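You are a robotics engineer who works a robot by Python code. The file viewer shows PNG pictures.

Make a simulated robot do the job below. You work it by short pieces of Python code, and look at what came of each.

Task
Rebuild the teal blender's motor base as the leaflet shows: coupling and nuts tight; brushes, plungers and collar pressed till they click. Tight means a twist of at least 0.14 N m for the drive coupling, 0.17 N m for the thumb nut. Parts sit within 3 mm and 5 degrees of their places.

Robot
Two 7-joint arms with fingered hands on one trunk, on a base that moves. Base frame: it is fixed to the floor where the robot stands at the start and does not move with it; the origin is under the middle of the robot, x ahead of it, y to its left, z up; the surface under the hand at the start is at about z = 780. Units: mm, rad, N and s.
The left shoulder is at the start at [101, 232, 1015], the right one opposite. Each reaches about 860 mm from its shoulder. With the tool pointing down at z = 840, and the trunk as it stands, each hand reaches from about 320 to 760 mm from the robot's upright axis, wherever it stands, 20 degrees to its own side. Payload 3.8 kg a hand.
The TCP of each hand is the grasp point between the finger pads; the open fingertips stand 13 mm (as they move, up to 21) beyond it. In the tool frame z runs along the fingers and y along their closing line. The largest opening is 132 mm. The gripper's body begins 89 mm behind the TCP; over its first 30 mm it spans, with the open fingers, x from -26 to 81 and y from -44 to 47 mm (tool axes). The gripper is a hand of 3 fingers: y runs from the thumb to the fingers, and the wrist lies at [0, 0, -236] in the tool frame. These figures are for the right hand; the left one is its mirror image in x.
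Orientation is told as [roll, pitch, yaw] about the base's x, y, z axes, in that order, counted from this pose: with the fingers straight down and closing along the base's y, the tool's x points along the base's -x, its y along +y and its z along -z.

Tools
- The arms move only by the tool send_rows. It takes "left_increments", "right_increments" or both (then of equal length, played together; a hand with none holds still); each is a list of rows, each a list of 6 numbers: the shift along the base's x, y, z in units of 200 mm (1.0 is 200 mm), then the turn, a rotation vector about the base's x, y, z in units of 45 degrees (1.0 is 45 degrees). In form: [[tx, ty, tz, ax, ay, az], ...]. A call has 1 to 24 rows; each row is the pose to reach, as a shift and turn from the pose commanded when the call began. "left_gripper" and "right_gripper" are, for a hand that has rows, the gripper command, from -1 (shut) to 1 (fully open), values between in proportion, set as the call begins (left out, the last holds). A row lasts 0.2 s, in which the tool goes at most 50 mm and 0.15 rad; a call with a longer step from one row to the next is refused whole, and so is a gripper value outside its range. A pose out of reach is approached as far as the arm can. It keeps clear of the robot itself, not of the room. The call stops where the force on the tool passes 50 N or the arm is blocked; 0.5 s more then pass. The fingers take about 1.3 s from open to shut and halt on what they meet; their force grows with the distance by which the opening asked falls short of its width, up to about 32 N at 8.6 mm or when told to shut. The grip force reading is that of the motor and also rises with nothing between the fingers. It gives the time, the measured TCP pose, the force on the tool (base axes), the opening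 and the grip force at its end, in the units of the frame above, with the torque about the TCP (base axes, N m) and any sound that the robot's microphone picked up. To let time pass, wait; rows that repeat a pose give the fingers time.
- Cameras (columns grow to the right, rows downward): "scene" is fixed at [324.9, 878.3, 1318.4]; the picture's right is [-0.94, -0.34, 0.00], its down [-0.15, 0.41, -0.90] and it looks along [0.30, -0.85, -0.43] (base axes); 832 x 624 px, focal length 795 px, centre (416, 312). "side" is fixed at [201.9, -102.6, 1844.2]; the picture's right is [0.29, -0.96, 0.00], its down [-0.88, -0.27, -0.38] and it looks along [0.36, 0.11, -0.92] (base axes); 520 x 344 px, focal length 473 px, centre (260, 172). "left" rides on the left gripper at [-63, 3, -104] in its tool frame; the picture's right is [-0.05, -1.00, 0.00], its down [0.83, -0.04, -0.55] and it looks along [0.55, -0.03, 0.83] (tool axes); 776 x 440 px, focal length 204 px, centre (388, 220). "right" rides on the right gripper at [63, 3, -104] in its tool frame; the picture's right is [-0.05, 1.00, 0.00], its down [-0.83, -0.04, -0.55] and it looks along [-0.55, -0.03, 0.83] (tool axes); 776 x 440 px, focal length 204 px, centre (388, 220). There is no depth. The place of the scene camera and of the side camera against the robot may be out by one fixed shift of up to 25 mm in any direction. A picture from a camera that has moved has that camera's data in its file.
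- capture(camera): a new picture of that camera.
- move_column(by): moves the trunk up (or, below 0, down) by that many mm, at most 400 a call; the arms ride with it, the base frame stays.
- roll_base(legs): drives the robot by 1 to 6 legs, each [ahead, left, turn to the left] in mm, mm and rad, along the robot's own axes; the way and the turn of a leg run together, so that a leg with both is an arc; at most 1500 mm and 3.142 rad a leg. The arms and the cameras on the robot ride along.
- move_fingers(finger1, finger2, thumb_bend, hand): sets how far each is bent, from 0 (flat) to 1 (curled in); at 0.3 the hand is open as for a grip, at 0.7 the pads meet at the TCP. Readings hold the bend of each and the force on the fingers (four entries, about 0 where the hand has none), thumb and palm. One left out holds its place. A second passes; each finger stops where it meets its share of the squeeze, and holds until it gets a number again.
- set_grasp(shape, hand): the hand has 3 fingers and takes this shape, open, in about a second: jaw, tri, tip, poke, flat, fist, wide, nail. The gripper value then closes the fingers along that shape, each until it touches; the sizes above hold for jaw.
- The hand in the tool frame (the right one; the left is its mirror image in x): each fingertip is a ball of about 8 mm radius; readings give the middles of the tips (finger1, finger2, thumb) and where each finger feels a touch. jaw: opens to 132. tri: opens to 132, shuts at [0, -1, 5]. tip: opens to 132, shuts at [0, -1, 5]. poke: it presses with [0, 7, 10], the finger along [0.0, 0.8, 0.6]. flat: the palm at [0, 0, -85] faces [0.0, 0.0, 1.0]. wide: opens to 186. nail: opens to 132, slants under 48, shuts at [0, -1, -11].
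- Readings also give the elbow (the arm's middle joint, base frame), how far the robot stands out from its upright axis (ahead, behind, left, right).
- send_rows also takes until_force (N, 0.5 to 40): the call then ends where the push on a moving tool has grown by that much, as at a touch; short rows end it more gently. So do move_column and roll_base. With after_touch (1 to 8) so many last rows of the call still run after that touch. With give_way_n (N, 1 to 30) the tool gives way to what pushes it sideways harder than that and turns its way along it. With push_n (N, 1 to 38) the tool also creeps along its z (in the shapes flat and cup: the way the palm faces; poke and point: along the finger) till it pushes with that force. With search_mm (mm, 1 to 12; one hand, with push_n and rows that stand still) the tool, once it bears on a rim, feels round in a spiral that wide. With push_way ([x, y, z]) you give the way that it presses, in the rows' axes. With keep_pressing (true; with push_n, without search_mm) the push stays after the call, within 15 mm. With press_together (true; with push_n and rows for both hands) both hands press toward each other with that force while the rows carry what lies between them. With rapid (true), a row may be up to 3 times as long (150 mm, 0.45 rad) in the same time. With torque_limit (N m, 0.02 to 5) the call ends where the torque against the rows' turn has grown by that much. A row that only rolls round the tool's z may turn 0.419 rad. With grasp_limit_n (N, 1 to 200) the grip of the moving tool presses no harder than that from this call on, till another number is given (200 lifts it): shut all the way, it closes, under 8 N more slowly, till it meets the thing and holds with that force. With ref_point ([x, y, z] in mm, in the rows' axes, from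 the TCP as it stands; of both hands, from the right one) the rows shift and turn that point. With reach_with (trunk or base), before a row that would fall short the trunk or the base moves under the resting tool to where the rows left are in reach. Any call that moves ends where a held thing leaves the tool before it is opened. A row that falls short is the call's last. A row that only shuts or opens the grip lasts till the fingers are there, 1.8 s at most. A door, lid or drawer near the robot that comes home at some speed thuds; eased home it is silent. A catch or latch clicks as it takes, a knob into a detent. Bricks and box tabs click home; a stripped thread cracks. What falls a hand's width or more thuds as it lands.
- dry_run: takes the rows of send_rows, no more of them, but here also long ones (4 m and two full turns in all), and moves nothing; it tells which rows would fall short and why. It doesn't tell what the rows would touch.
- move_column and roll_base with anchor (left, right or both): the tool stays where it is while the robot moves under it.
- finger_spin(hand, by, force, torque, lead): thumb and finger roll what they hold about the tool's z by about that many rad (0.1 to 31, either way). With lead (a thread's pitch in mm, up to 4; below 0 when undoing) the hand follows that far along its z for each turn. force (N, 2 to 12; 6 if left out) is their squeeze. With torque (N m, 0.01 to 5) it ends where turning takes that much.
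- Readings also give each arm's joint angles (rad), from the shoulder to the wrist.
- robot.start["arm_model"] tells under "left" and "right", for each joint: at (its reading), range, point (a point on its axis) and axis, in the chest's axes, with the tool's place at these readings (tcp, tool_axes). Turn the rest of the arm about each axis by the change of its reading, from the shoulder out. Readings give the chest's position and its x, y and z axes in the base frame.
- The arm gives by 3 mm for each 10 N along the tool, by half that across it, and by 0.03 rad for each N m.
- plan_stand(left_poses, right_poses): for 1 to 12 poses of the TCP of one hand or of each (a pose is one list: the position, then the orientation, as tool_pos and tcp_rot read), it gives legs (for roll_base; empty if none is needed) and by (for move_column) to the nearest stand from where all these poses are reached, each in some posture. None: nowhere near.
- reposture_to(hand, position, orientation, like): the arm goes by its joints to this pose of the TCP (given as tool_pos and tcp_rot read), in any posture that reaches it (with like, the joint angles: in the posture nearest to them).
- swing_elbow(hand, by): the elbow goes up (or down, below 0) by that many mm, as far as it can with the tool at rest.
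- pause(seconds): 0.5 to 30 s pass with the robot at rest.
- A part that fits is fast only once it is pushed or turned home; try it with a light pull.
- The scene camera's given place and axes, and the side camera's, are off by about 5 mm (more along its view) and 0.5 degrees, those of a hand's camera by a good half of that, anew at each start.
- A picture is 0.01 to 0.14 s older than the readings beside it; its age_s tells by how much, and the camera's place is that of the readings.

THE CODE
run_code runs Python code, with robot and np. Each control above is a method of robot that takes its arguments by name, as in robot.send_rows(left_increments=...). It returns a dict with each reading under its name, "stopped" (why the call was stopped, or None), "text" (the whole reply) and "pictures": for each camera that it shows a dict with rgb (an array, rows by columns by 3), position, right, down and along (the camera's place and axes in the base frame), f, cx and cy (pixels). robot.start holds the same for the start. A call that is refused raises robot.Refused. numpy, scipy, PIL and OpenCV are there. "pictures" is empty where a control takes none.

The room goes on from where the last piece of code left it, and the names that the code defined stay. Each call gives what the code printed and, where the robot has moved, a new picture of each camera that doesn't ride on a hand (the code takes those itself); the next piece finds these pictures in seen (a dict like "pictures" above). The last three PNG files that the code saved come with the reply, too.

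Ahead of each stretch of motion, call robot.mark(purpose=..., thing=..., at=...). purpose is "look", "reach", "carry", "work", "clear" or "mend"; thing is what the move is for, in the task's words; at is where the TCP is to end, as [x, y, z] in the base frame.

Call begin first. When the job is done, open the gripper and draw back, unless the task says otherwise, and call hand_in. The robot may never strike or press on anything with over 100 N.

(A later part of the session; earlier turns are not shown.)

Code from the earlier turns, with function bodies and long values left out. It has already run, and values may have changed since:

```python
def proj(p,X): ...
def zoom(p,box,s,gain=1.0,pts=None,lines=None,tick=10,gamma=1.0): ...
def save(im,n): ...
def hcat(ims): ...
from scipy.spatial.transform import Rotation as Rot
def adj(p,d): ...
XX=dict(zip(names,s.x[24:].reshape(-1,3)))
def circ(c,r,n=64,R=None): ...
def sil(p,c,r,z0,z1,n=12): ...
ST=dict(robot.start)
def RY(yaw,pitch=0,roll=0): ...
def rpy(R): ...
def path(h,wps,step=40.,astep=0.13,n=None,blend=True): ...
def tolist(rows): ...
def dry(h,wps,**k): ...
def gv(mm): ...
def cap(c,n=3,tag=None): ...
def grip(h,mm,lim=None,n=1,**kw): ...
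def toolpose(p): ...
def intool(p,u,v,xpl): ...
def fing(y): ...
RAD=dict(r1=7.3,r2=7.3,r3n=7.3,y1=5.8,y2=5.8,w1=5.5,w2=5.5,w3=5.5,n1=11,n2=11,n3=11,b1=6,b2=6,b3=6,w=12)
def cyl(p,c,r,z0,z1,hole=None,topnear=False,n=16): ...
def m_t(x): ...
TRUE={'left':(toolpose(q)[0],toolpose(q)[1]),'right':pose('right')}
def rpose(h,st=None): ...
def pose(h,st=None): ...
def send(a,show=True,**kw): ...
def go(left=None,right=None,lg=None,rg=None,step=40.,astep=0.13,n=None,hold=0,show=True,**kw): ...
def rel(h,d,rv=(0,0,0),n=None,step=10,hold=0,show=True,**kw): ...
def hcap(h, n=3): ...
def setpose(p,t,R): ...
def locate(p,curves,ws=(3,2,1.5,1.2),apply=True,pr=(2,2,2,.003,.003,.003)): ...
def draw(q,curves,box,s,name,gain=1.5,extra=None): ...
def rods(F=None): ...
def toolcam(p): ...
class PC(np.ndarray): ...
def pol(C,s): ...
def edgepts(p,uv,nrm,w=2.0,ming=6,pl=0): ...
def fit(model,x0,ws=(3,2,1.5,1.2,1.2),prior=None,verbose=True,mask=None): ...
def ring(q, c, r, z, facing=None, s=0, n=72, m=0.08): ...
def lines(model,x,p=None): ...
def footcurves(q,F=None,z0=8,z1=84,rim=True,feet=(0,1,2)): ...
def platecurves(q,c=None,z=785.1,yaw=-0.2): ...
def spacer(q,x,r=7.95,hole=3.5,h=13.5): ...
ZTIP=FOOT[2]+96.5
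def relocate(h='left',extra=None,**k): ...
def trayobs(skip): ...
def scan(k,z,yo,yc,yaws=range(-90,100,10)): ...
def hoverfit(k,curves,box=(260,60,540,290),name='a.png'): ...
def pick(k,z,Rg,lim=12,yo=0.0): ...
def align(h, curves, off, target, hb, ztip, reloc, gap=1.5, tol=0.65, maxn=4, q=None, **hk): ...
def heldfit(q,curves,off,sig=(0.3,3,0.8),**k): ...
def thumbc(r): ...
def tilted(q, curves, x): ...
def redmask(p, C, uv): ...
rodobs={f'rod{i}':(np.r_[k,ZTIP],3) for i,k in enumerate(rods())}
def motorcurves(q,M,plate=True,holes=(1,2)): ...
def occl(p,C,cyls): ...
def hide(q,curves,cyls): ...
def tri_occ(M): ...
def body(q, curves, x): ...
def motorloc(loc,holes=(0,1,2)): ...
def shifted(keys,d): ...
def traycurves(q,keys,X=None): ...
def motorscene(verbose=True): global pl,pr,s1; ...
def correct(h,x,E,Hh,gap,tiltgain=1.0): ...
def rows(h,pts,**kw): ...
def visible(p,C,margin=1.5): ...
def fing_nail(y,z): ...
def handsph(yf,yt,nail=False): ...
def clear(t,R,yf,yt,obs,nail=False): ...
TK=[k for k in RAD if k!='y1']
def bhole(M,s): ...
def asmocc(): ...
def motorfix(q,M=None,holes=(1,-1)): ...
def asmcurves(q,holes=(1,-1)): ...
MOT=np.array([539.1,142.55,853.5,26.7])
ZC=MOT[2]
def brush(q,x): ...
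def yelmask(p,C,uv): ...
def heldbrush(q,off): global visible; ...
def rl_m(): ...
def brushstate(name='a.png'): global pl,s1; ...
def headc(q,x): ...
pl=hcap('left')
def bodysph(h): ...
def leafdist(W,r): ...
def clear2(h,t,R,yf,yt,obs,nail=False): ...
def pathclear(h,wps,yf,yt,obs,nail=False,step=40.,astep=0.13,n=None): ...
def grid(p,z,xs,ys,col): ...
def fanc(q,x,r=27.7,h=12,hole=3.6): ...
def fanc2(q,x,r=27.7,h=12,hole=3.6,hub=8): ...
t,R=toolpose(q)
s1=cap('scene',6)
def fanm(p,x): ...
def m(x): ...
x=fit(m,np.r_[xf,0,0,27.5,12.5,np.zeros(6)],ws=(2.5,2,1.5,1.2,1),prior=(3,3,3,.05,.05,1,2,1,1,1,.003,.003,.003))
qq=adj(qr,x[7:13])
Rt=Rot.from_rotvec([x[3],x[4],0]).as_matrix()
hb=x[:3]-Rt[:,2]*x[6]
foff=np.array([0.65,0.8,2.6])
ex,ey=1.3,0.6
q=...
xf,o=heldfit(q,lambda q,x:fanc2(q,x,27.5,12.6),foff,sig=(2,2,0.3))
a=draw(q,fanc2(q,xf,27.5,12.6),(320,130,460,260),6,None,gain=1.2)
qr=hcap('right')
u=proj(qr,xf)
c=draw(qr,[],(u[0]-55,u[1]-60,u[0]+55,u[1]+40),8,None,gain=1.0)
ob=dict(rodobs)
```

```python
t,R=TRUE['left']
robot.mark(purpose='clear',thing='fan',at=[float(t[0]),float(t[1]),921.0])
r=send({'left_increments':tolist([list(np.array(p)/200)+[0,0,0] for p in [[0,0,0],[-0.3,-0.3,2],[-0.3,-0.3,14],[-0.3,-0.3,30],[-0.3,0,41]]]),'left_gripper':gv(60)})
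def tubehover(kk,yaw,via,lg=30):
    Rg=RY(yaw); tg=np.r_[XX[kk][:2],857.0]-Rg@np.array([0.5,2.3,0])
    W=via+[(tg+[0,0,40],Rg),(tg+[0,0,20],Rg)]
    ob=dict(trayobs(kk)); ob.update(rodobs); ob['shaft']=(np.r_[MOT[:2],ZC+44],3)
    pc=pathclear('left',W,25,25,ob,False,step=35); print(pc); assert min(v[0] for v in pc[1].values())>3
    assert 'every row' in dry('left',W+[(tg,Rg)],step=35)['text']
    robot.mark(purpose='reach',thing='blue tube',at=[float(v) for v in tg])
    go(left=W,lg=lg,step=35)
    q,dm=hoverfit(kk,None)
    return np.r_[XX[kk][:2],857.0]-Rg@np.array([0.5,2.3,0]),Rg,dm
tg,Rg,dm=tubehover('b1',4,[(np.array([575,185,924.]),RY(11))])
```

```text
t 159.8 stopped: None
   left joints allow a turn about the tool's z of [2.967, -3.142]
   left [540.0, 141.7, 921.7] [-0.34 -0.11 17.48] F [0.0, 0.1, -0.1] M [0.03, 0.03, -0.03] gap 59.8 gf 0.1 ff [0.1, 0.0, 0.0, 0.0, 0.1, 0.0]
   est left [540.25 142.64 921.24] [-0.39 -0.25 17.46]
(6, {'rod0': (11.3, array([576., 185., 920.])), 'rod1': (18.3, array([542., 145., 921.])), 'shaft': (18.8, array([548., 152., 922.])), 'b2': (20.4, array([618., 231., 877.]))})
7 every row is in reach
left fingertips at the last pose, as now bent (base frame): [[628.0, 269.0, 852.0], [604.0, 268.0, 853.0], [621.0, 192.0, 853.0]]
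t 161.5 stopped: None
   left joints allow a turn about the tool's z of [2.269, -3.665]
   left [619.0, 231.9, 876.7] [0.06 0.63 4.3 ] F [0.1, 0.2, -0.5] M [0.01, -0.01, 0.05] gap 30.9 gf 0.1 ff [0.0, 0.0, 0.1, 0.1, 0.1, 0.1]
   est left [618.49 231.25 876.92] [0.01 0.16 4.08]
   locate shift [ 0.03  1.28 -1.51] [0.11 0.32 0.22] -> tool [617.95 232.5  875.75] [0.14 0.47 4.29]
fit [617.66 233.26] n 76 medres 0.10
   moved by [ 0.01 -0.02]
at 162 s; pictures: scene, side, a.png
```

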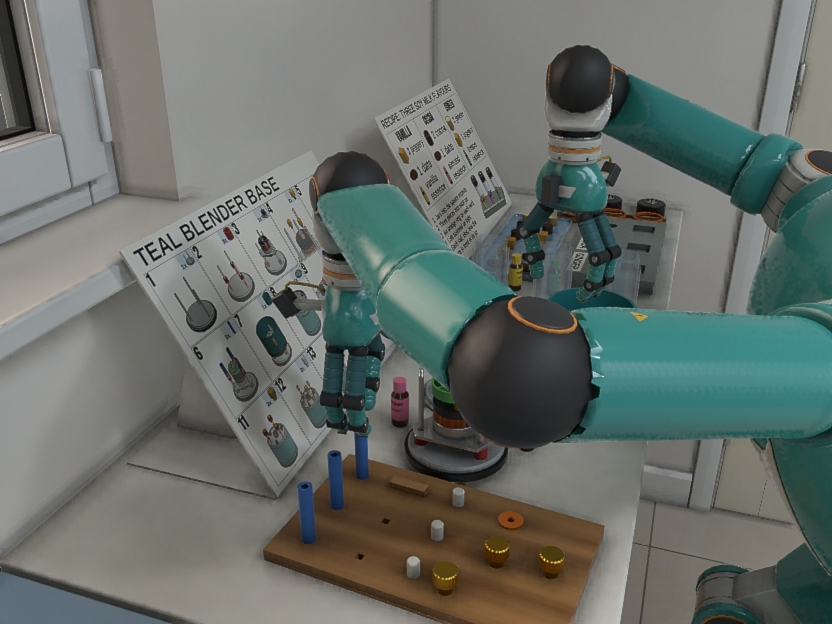

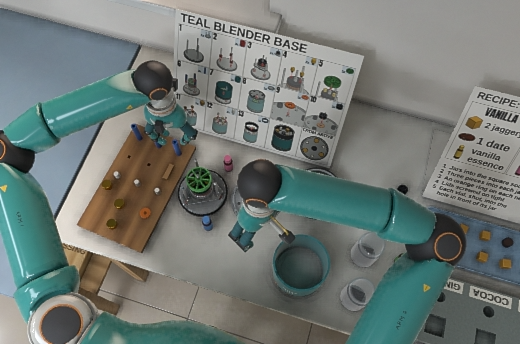

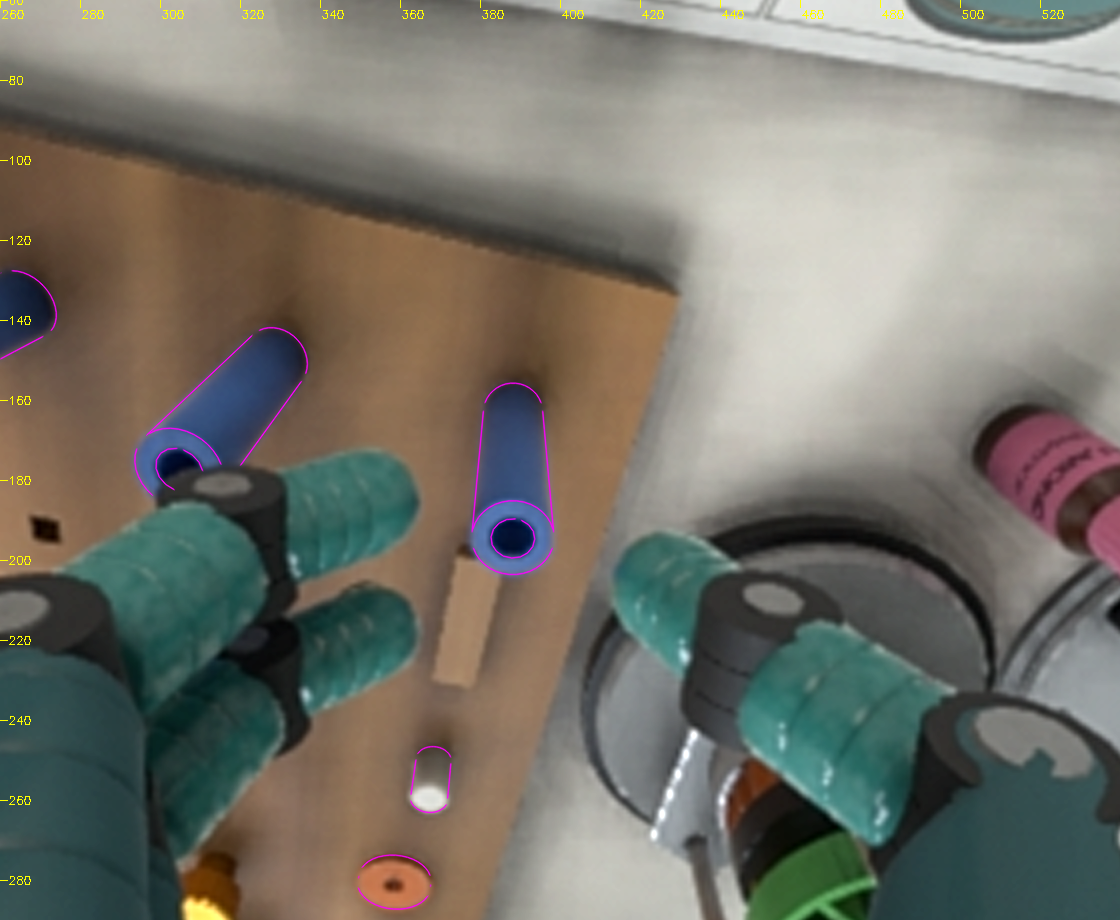

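```python
def tubec(q,x,L=64.5):
    c=x[:2];z=x[2]
    return [ring(q,c,6.95,z,None,0,30),ring(q,c,3.7,z,None,1,20),ring(q,c,6.95,z-L,True,0,36)]+sil(q,c,6.95,z-L+1,z-16,24)
def tubegrip(kk,tg,Rg):
    go(left=[(tg,Rg)],step=8,hold=1)
    grip('left',2.5,8,n=2)
    q=locate(hcap('left'),lambda q:traycurves(q,[j for j in TK if j!=kk]))
    x=fit(lambda x:[(q,C) for C in tilted(q,tubec,x)],np.r_[XX[kk],0,0],prior=(2,2,0.2,.03,.03)); t,R=toolpose(q); o=R.T@(x[:3]-t)
    print('tilt',np.degrees(x[3:]),'in tool',o)
    draw(q,tilted(q,tubec,x),(330,140,450,250),8,'a.png',gain=1.2); return o
toff=tubegrip('b1',tg,Rg)
```

```text
t 162.7 stopped: None
   left joints allow a turn about the tool's z of [2.269, -3.665]
   left [618.7, 229.4, 859.5] [ 0.   -0.11  4.07] F [0.1, -0.5, -0.4] M [-0.01, 0.0, -0.02] gap 30.5 gf 0.1 ff [0.0, 0.0, 0.0, 0.1, 0.0, 0.0]
   est left [618.33 230.95 857.08] [ 0. -0.  4.]
t 164.4 stopped: None
   left_mean force [-0.06, -0.01, 0.04]
   left_touch [[-4.9, 6.2, 4.3], [7.2, 6.1, 5.5], [1.0, -2.6, 3.5]]
   right_mean force [-0.08, 0.08, 0.08]
   left joints allow a turn about the tool's z of [2.269, -3.665]
   left [618.6, 229.4, 859.7] [ 0.   -0.11  4.07] F [-0.2, 0.7, 0.0] M [0.01, 0.03, 0.0] gap 2.5 gf 7.9 ff [3.2, 5.6, 0.0, 0.0, 6.9, 0.1]
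   tips [[-11.7, 7.2, 5.5], [12.4, 9.5, 4.4], [0.5, -10.1, 4.4]] [0.7, 0.7, 0.69]
   locate shift [ 0.9  -0.61  1.78] [ 0.07 -0.19  0.06] -> tool [619.59 230.41 858.66] [ 0.05 -0.2   4.06]
fit [618.01 233.46 857.64  -0.01   0.01] n 65 medres 0.13
tilt [-0.53  0.34] in tool [1.37 3.16 1.02]
at 164 s; pictures: scene, side, a.png
```

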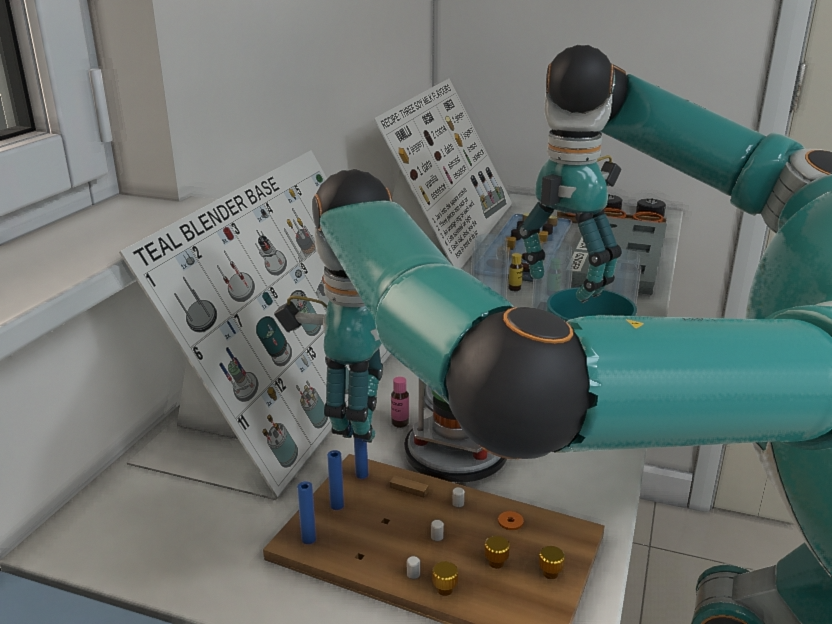

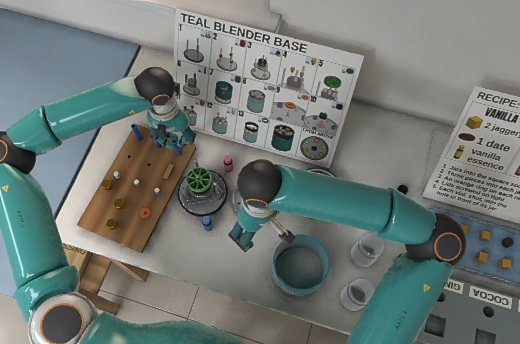

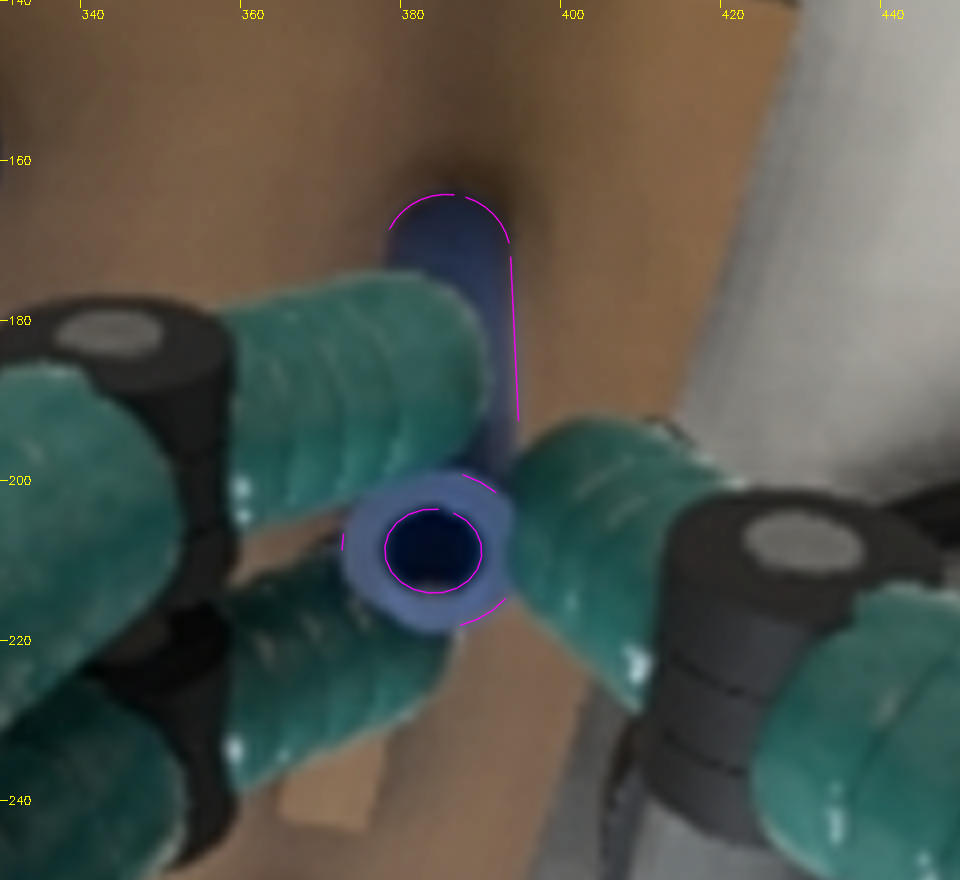

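```python
def tubecheck(W,off,L,obs,step):
    p0,Ra=pose('left'); P=[np.zeros(6)]+[np.array(r) for r in path('left',W,step,0.13)]; worst={}
    for a,b in zip(P[:-1],P[1:]):
        for s in np.linspace(0,1,6)[1:]:
            d=a+(b-a)*s; t=p0+d[:3]*200; R=Rot.from_rotvec(d[3:]*np.pi/4).as_matrix()@Ra; c=t+R@(off+[0,0,L])
            for kk,(cc,rr) in obs.items():
                v=max(np.linalg.norm(c[:2]-cc[:2])-rr-7,c[2]-cc[2]); worst[kk]=min(worst.get(kk,1e9),round(float(v),1))
    return dict(sorted(worst.items(),key=lambda kv:kv[1])[:4])
def tubestate(i,off,L=64.5,name='a.png',tilt0=(0,0)):
    global pl,s1,qr
    t,R=TRUE['left']; x0=np.r_[t+R@off,tilt0]
    oc=lambda x:[(x[:2],8,x[2]-L,x[2])]
    pl=locate(hcap('left'),lambda q:hide(q,asmcurves(q),oc(x0)+OCC)); t,R=toolpose(pl); x0=np.r_[t+R@off,tilt0]
    s1=cap('scene',5); qr=locate(hcap('right'),lambda q:hide(q,asmcurves(q),oc(x0)+OCC),pr=(1,1,1,.002,.002,.002))
    tc=lambda q,z:tubec(q,z,L)
    def m(x):
        o=[(pl,C) for C in tilted(pl,tc,x)]+[(qr,C) for C in tilted(qr,tc,x)[2:]]
        return o+([(s1,C) for C in tilted(s1,tc,x)[2:]] if USES else [])
    x=fit(m,x0,ws=(2.5,2,1.5,1.2,1.2),prior=(2,2,0.25,.04,.04)); ax=Rot.from_rotvec([x[3],x[4],0]).as_matrix()[:,2]; b=x[:3]-L*ax; e=rods()[i]-b[:2]
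    print('tilt',np.degrees(x[3:]),'in tool',R.T@(x[:3]-t),'bottom',b,'err',e,'gap %.1f'%(b[2]-ZTIP))
    rd=lambda q:[(proj(q,circ(np.r_[rods()[i],ZTIP],3)),(0,255,0))]
    u=proj(s1,b); v=proj(qr,b)
    save(hcat([draw(pl,tilted(pl,tc,x),(350,145,420,235),8,None,1.2,extra=rd(pl)),draw(s1,tilted(s1,tc,x),(u[0]-25,u[1]-65,u[0]+25,u[1]+25),8,None,1.6,extra=rd(s1)),draw(qr,tilted(qr,tc,x),(v[0]-35,v[1]-25,v[0]+35,v[1]+65),8,None,1.0,extra=rd(qr))]),name)
    return x,b,e
def tubecarry(kk,i,yaw,off,L=64.5,gap=7):
    Rg=RY(yaw); tg=np.r_[rods()[i],ZTIP+gap+L]-Rg@off; t,R=TRUE['left']; u=(t-tg)[:2]; D=np.linalg.norm(u); u/=D; y0=np.degrees(rpy(R))[2]
    W=[(t+[0,0,10],R),(t+[0,0,45],R),(np.r_[t[:2]-u*min(0.3*D,40),tg[2]+2],RY(y0+0.3*(yaw-y0))),(np.r_[tg[:2]+u*18,tg[2]+15],Rg),(tg+[0,0,7],Rg),(tg,Rg)]
    ob=dict(trayobs(kk)); ob.update(rodobs); ob['shaft']=(np.r_[MOT[:2],ZC+44],3); ob['fan']=(np.r_[MOT[:2],878.2],27.6)
    tcx=tubecheck(W,off,L,ob,30); print(tcx); assert min(tcx.values())>4
    assert 'every row' in dry('left',W,step=30)['text']
    robot.mark(purpose='carry',thing='blue tube',at=[float(tg[0]),float(tg[1]),886.0])
    go(left=W,step=30,hold=1)
    RAD.pop(kk,None)
    if kk in TK: TK.remove(kk)
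OCC=[(MOT[:2],28,865,878.5)]; USES=True
tubecarry('b1',0,0.4,toff)
x,b,e=tubestate(0,toff)
```

```text
{'rod0': 7.0, 'fan': 24.5, 'blk0': 25.1, 'shaft': 30.1}
8 every row is in reach
left fingertips at the last pose, as now bent (base frame): [[587.0, 164.0, 963.0], [563.0, 165.0, 963.0], [575.0, 147.0, 964.0]]
t 166.5 stopped: None
   left_touch [[-6.1, 5.4, 4.6], [7.0, 4.7, 4.7], [1.1, -3.0, 4.9]]
   left joints allow a turn about the tool's z of [2.618, -3.491]
   left [572.5, 155.3, 968.5] [ 0.06 -0.06  0.57] F [-0.1, 0.9, -0.7] M [0.0, -0.01, -0.02] gap 1.8 gf 7.3 ff [3.6, 6.2, 0.0, 0.0, 7.1, 0.0]
   est left [575.25 157.19 968.25] [ 0.01 -0.01  0.44]
   locate shift [-0.29 -0.04  0.08] [0.1  0.13 0.1 ] -> tool [574.73 157.23 968.47] [0.12 0.12 0.54]
   locate shift [-0.03 -0.2   0.35] [-0.02  0.06 -0.01] -> tool [455.52 -26.07 943.82] [ 0.31  0.25 61.85]
fit [573.81 160.66 968.15  -0.07   0.01] n 176 medres 0.24
tilt [-4.11  0.55] in tool [0.88 3.44 0.33] bottom [573.19 156.03 903.82] err [1.56 4.91] gap 8.2
at 166 s; pictures: scene, side, a.png
```

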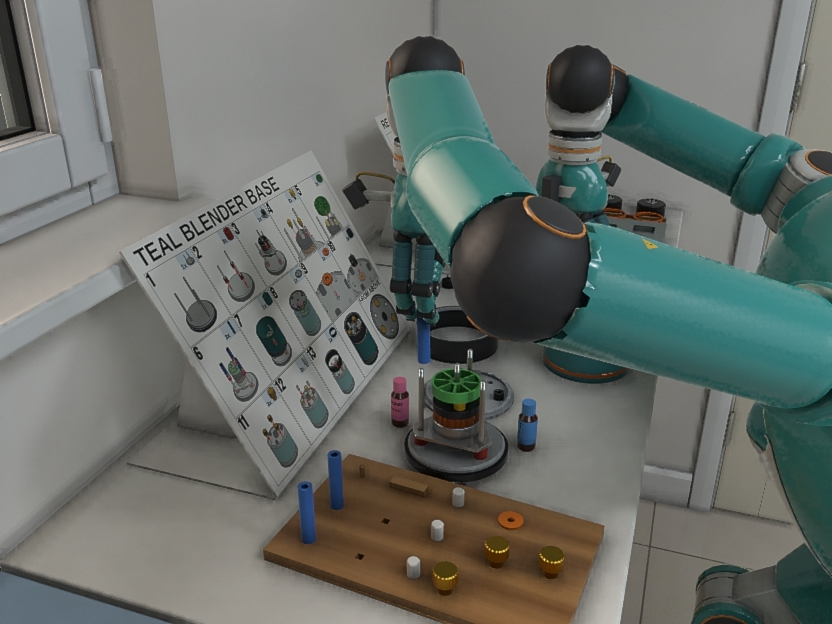

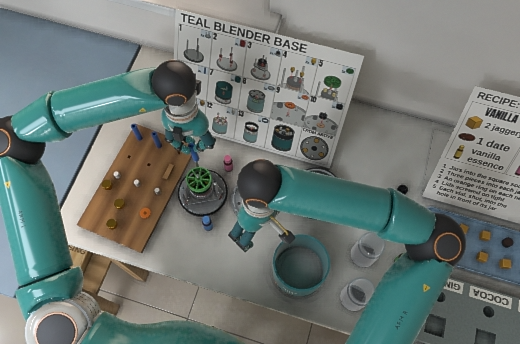

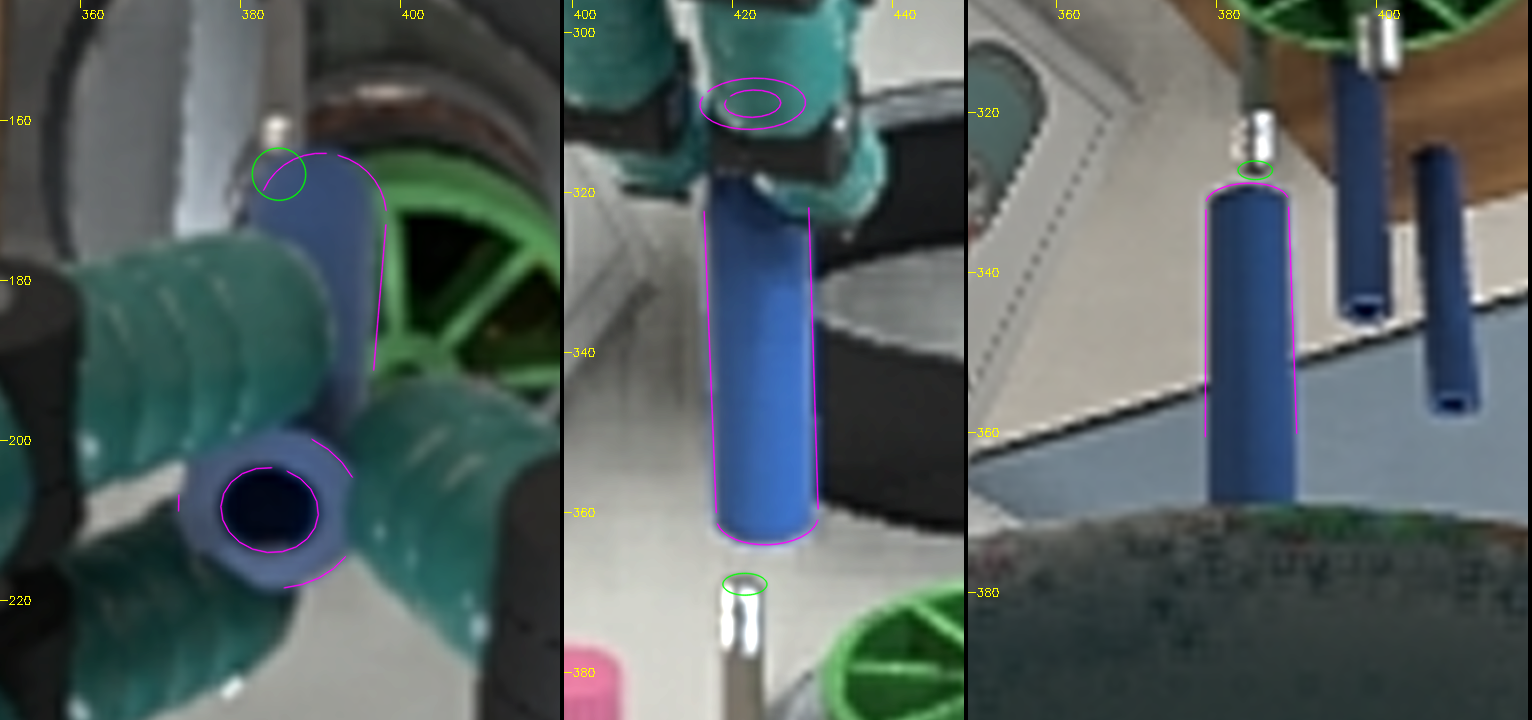

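```python
def tubefix(i,x,b,gap=2.5):
    rv=np.r_[-np.degrees(x[3:5]),0]; Rc=Rot.from_rotvec(np.radians(rv)).as_matrix(); t,R=TRUE['left']
    off=R.T@(x[:3]-t); d=np.r_[rods()[i],ZTIP+gap]+Rc@(t-b)-t
    rel('left',d,rv,n=3,hold=1); return off
toff=tubefix(0,x,b)
x,b,e=tubestate(0,toff)
```

```text
t 167.4 stopped: None
   left_touch [[-5.4, 5.8, 4.2], [6.7, 5.3, 4.9], [0.9, -2.9, 3.9]]
   left joints allow a turn about the tool's z of [2.618, -3.491]
   left [575.0, 155.6, 962.3] [ 4.01 -0.8   0.57] F [0.1, -0.7, -0.2] M [0.01, 0.02, 0.01] gap 1.8 gf 8.1 ff [3.6, 6.3, 0.1, 0.0, 7.0, 0.0]
   est left [575.65 157.45 962.72] [ 4.22 -0.48  0.53]
   locate shift [-0.2   0.22 -0.33] [-0.25 -0.35 -0.01] -> tool [576.1  157.21 962.01] [ 3.96 -0.83  0.52]
   locate shift [ 0.26  0.06 -0.07] [ 0.02  0.01 -0.02] -> tool [455.78 -26.   943.75] [ 0.33  0.25 61.84]
fit [575.31 160.59 962.11   0.    -0.01] n 187 medres 0.21
tilt [ 0.27 -0.52] in tool [0.76 3.38 0.12] bottom [575.89 160.9  897.62] err [-1.14  0.05] gap 2.0
at 167 s; pictures: scene, side, a.png
```

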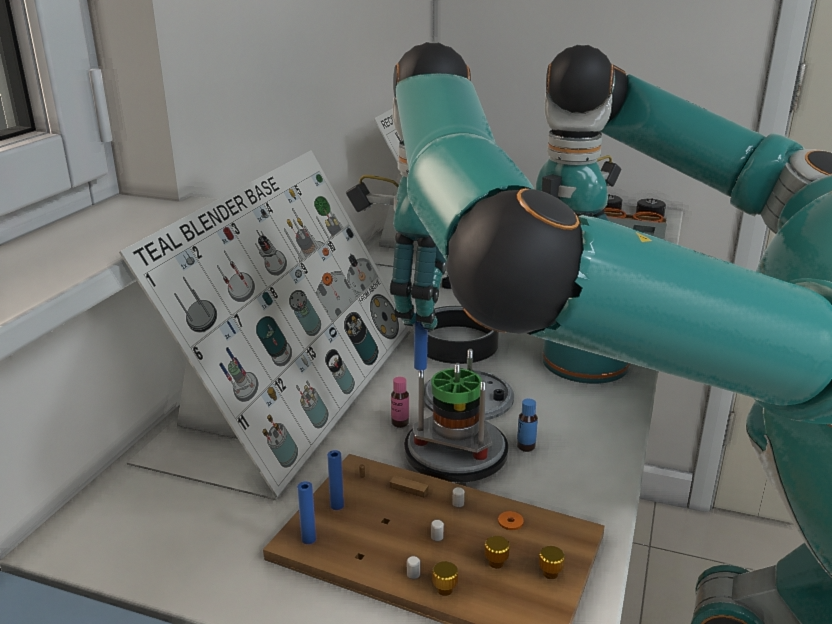

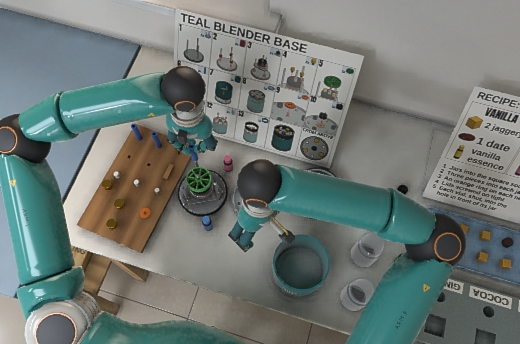

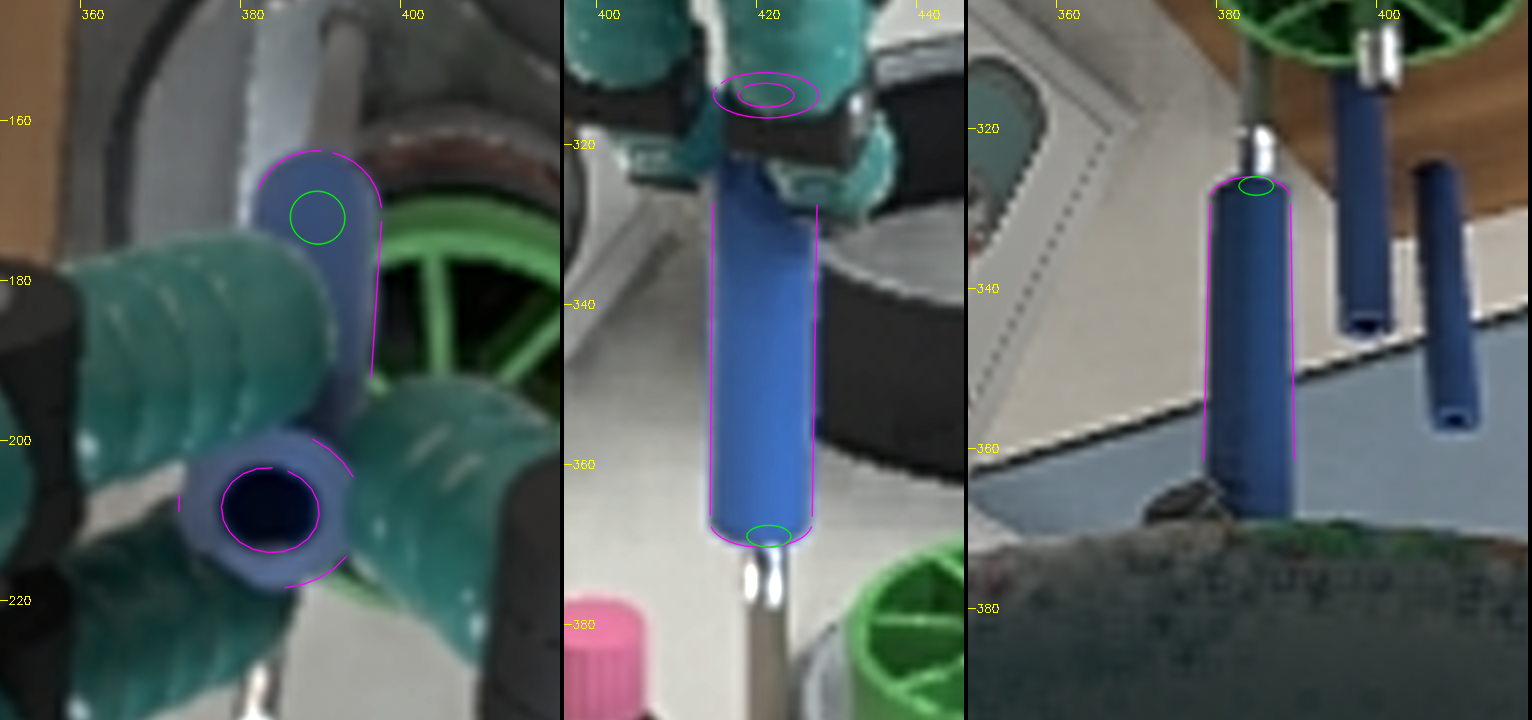

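```python
def tubedown(i,x,e,top=885.0):
    D=x[2]-top; et=rods()[i]-x[:2]
    P=[[e[0],e[1],-0.5],[e[0],e[1],-2],[e[0],e[1],-4],[e[0],e[1],-7]]
    for z in np.linspace(7,D,15)[1:]:
        f=min(1,(z-7)/35); ee=e*(1-f)+et*f; P.append([ee[0],ee[1],-z])
    r=rows('left',P,until_force=3); return r
r=tubedown(0,x,e)
q=locate(hcap('left'),lambda q:hide(q,asmcurves(q),OCC+[(rods()[0],8,816,890)])); t,R=TRUE['left']; print('tube top',t+R@toff)
s1=cap('scene',3)
save(hcat([draw(q,[],(320,130,460,260),6,None,1.2),zoom(s1,(390,340,520,470),6,1.6)]),'a.png')
```

```text
t 171.4 stopped: None
   left_touch [[-6.2, 6.4, 5.5], [6.9, 5.1, 5.1], [0.9, -4.3, 4.1]]
   left joints allow a turn about the tool's z of [2.618, -3.491]
   left [575.7, 157.0, 886.6] [ 4.01 -0.8   0.57] F [0.0, -0.5, 0.9] M [-0.03, 0.01, 0.01] gap 2.2 gf 8.2 ff [3.8, 6.8, 0.0, 0.0, 7.2, 0.1]
   est left [575.56 157.5  885.12] [ 3.97 -0.82  0.53]
   locate shift [0.89 0.43 0.5 ] [-0.04  0.07  0.04] -> tool [576.31 157.82 885.71] [ 3.93 -0.75  0.57]
tube top [575.39 161.27 885.6 ]
at 171 s; pictures: scene, side, a.png
```

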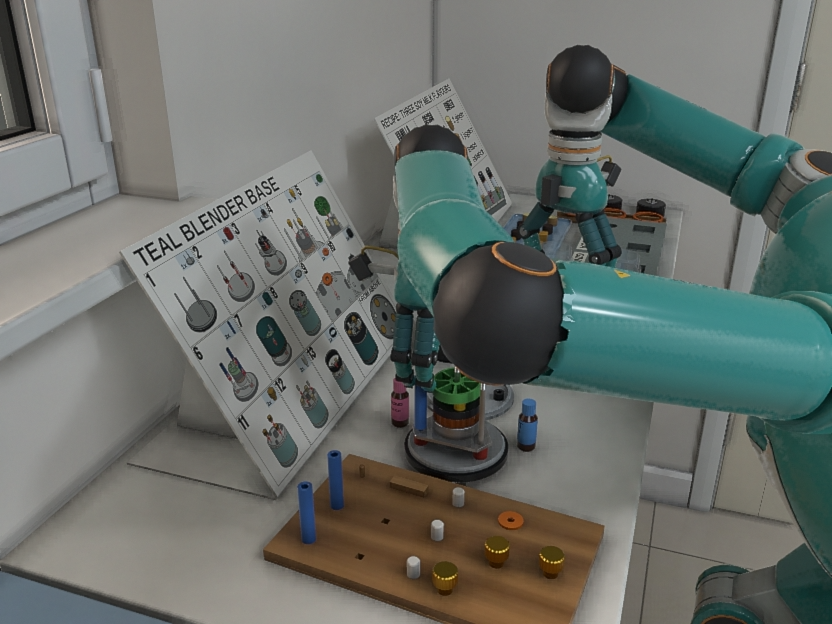

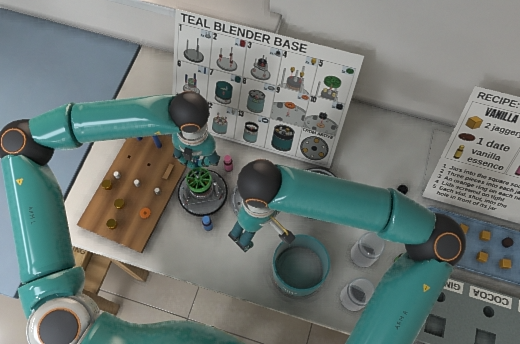

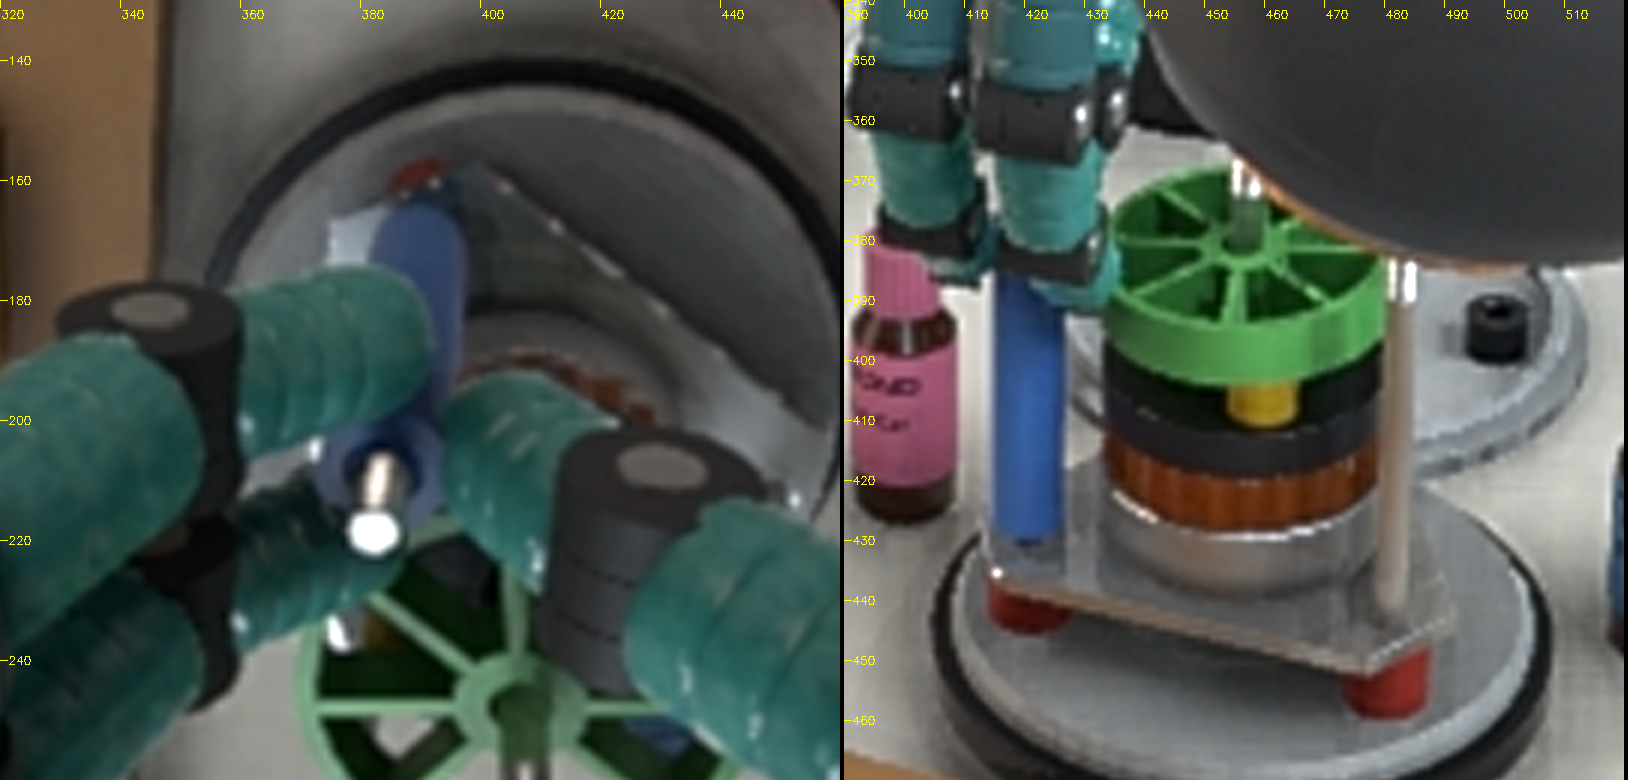

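```python
def tubehover(kk,yaw,via,lg=28):
    Rg=RY(yaw,0,3.8); o=np.array([0.6,3.0,0]); tg=np.r_[XX[kk][:2],856.8]-Rg@o
    W=via+[(tg+[0,0,40],Rg),(tg+[0,0,19],Rg)]
    ob=dict(trayobs(kk)); ob.update(rodobs); ob['shaft']=(np.r_[MOT[:2],ZC+44],3)
    pc=pathclear('left',W,22,23,ob,False,step=35); print(pc); assert min(v[0] for v in pc[1].values())>3
    assert 'every row' in dry('left',W+[(tg,Rg)],step=35)['text']
    robot.mark(purpose='reach',thing='blue tube',at=[float(v) for v in tg])
    go(left=W,lg=lg,step=35)
    q,dm=hoverfit(kk,None)
    return np.r_[XX[kk][:2],856.8]-Rg@o,Rg,dm
t,R=TRUE['left']
robot.mark(purpose='clear',thing='blue tube',at=[float(t[0]),float(t[1]),920.0])
r=send({'left_increments':tolist([list(np.array(p)/200)+[0,0,0] for p in [[0,0,-1],[0,0,3],[0,0,16]]]),'left_gripper':gv(22)})
t,R=TRUE['left']
tg,Rg,dm=tubehover('b2',-3,[(t+[1,3,24],R),(np.array([595,215,922.]),RY(-1,0,3.8))])
if dm<1: toff=tubegrip('b2',tg,Rg)
```

```text
t 172.5 stopped: None
   left joints allow a turn about the tool's z of [2.618, -3.491]
   left [575.1, 157.6, 903.1] [ 3.9  -0.86  0.52] F [-0.6, 0.7, -0.7] M [0.0, -0.04, 0.02] gap 22.1 gf 0.1 ff [0.0, 0.1, 0.0, 0.0, 0.0, 0.0]
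   est left [576.28 157.82 901.75] [ 3.93 -0.75  0.56]
(7, {'rod0': (12.0, array([576., 158., 905.])), 'b3': (25.0, array([624., 285., 876.])), 'shaft': (27.3, array([576., 158., 905.])), 'rod2': (38.1, array([576., 158., 905.]))})
8 every row is in reach
left fingertips at the last pose, as now bent (base frame): [[636.0, 304.0, 853.0], [612.0, 305.0, 852.0], [622.0, 266.0, 851.0]]
t 174.3 stopped: None
   left joints allow a turn about the tool's z of [2.094, -3.84]
   left [623.5, 283.1, 876.0] [ 4.18  0.46 -3.21] F [0.8, -0.3, 0.3] M [0.01, 0.0, 0.0] gap 27.7 gf 0.1 ff [0.0, 0.0, 0.1, 0.0, 0.0, 0.1]
   est left [623.62 284.47 875.7 ] [ 3.89  0.11 -3.05]
   locate shift [-0.85 -1.14  0.07] [ 0.24  0.12 -0.2 ] -> tool [622.58 284.   875.93] [ 4.13  0.24 -3.25]
fit [622.7  287.61] n 76 medres 0.09
   moved by [-0.51 -0.32]
t 175.5 stopped: None
   left joints allow a turn about the tool's z of [2.094, -3.84]
   left [623.4, 284.7, 855.8] [ 3.72  0.17 -3.04] F [-0.6, -0.2, -0.4] M [-0.01, -0.01, -0.01] gap 27.7 gf 0.1 ff [0.0, 0.0, 0.0, 0.0, 0.0, 0.1]
   est left [623.15 284.59 856.57] [ 3.8   0.01 -3.  ]
t 177.0 stopped: None
   left_mean force [-0.14, -0.07, 0.28]
   left_touch [[-6.9, 9.3, 3.1], [6.2, 5.6, 4.2], [0.5, -3.0, 3.7]]
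   right_mean force [0.14, -0.04, 0.04]
   left joints allow a turn about the tool's z of [2.094, -3.84]
   left [623.4, 284.4, 855.8] [ 3.72  0.17 -3.04] F [0.8, -0.4, 0.1] M [-0.01, -0.01, 0.0] gap 5.1 gf 8.3 ff [3.8, 3.1, 0.1, 0.0, 6.4, 0.0]
   tips [[-12.2, 12.2, 4.9], [12.0, 7.2, 3.7], [-0.2, -8.5, 3.3]] [0.68, 0.71, 0.69]
   locate shift [ 0.89 -0.47 -0.83] [ 0.02 -0.02 -0.3 ] -> tool [624.12 284.48 855.73] [ 3.82 -0.02 -3.3 ]
fit [624.91 289.14 857.68  -0.03   0.04] n 77 medres 0.11
tilt [-1.53  2.54] in tool [-0.52  4.81 -1.63]
at 177 s; pictures: scene, side, a.png
```

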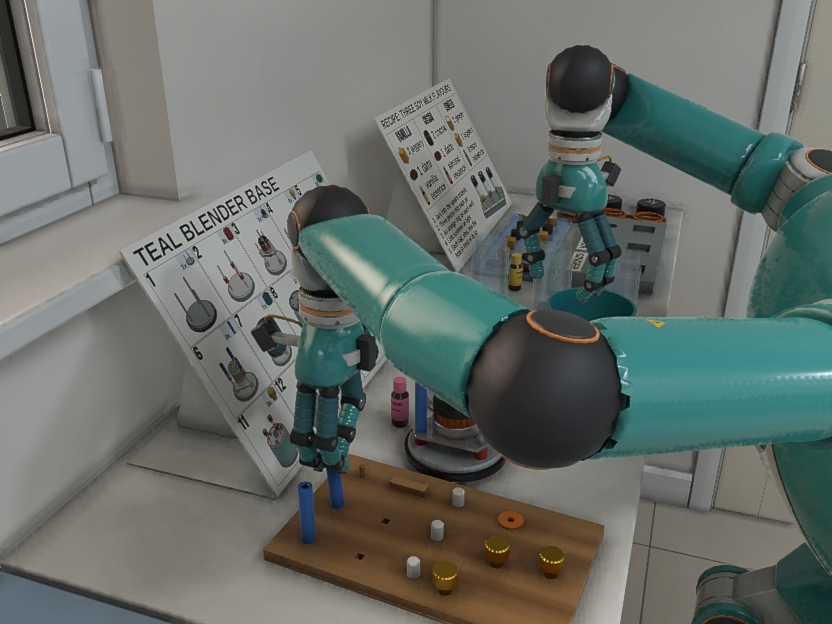

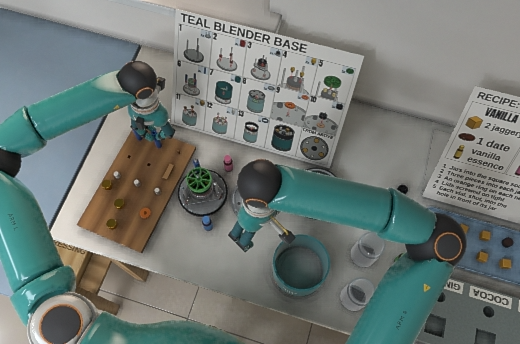

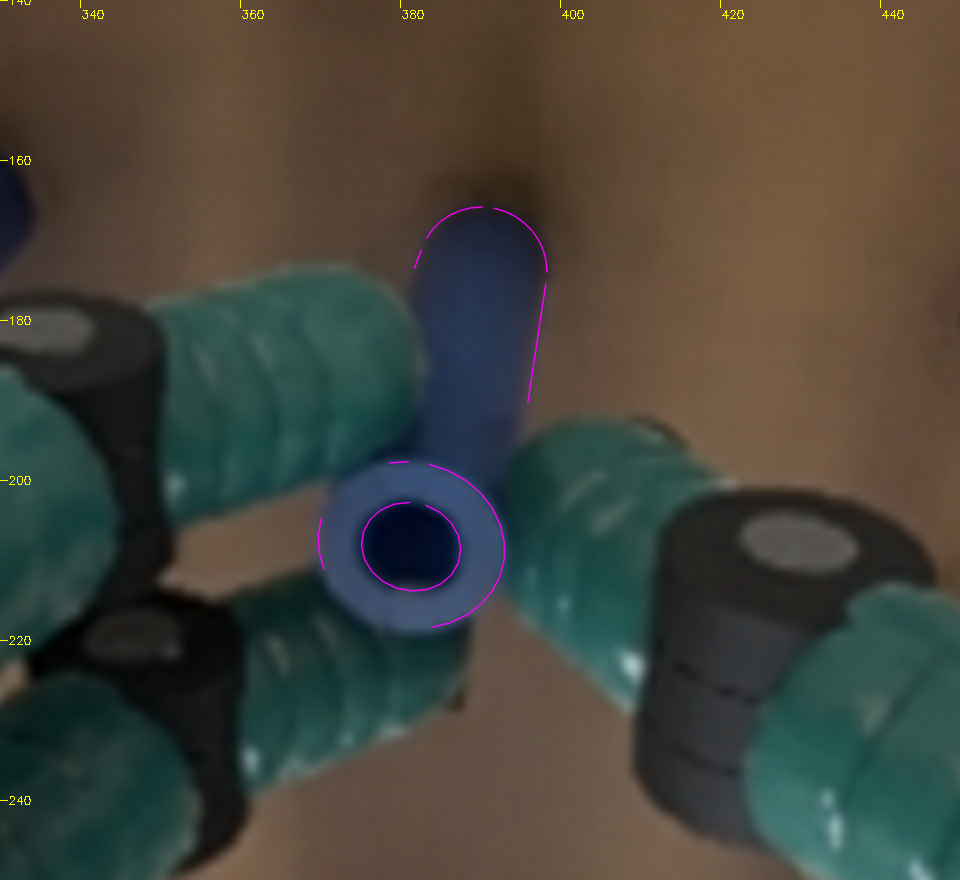

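```python
def tubecarry(kk,i,yaw,off,tl,L=64.5,gap=7):
    # tl: the tube's tilt as held now (rotvec xy); the hand is tilted to undo it
    t,R=TRUE['left']; Rt=Rot.from_rotvec([tl[0],tl[1],0]).as_matrix(); y0=np.degrees(rpy(R))[2]; Ru=Rt.T@R
    Rz=lambda a:Rot.from_euler('z',a,degrees=True).as_matrix(); Rg=Rz(yaw-y0)@Ru
    tg=np.r_[rods()[i],ZTIP+gap+L]-Rg@off; u=(t-tg)[:2]; D=np.linalg.norm(u); u/=D
    W=[(t+[0,0,10],R),(t+[0,0,45],R),(np.r_[t[:2]-u*min(0.35*D,70),tg[2]+2],Rz(0.35*(yaw-y0))@Ru),(np.r_[tg[:2]+u*18,tg[2]+15],Rg),(tg+[0,0,7],Rg),(tg,Rg)]
    ob=dict(trayobs(kk)); ob.update(rodobs); ob['shaft']=(np.r_[MOT[:2],ZC+44],3); ob['fan']=(np.r_[MOT[:2],878.2],27.6)
    tcx=tubecheck(W,off,L,ob,30); print(tcx); assert min(tcx.values())>4
    assert 'every row' in dry('left',W,step=30)['text']
    robot.mark(purpose='carry',thing='blue tube',at=[float(tg[0]),float(tg[1]),886.0])
    go(left=W,step=30,hold=1); print(ST['left_fingertips'])
    RAD.pop(kk,None)
    if kk in TK: TK.remove(kk)
OCC=[(MOT[:2],28,865,878.5),(rods()[0],7.5,816,882)]
tubecarry('b2',1,-6.6,toff,np.radians([-1.53,2.54]))
x,b,e=tubestate(1,toff)
```

```text
{'rod1': 7.4, 'fan': 24.9, 'shaft': 32.2, 'b3': 35.1}
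11 every row is in reach
left fingertips at the last pose, as now bent (base frame): [[516.0, 172.0, 962.0], [492.0, 169.0, 961.0], [502.0, 152.0, 961.0]]
t 179.6 stopped: None
   left_touch [[-7.1, 8.5, 5.0], [5.5, 5.5, 4.9], [-2.0, -2.4, 4.7]]
   left joints allow a turn about the tool's z of [2.618, -3.491]
   left [501.3, 161.6, 966.0] [ 5.33 -2.52 -6.3 ] F [-0.3, -0.1, -0.3] M [-0.02, 0.03, 0.0] gap 2.6 gf 7.8 ff [4.4, 3.6, 0.1, 0.0, 6.4, 0.1]
   est left [502.43 160.68 965.39] [ 5.43 -2.48 -6.52]
[[-12.2, 12.2, 4.9], [13.0, 6.1, 4.7], [-0.3, -9.5, 4.4]]
   locate shift [1.18 1.86 0.07] [-0.08  0.05  0.24] -> tool [503.45 162.15 965.5 ] [ 5.35 -2.44 -6.27]
   locate shift [0.18 0.02 0.01] [-0.    0.02 -0.  ] -> tool [455.96 -25.99 943.75] [ 0.34  0.25 61.84]
fit [504.86 165.97 968.58   0.04  -0.01] n 203 medres 0.22
tilt [ 2.48 -0.67] in tool [-1.11  4.22 -2.65] bottom [505.61 168.75 904.15] err [-1.6  -4.03] gap 8.5
at 180 s; pictures: scene, side, a.png
```

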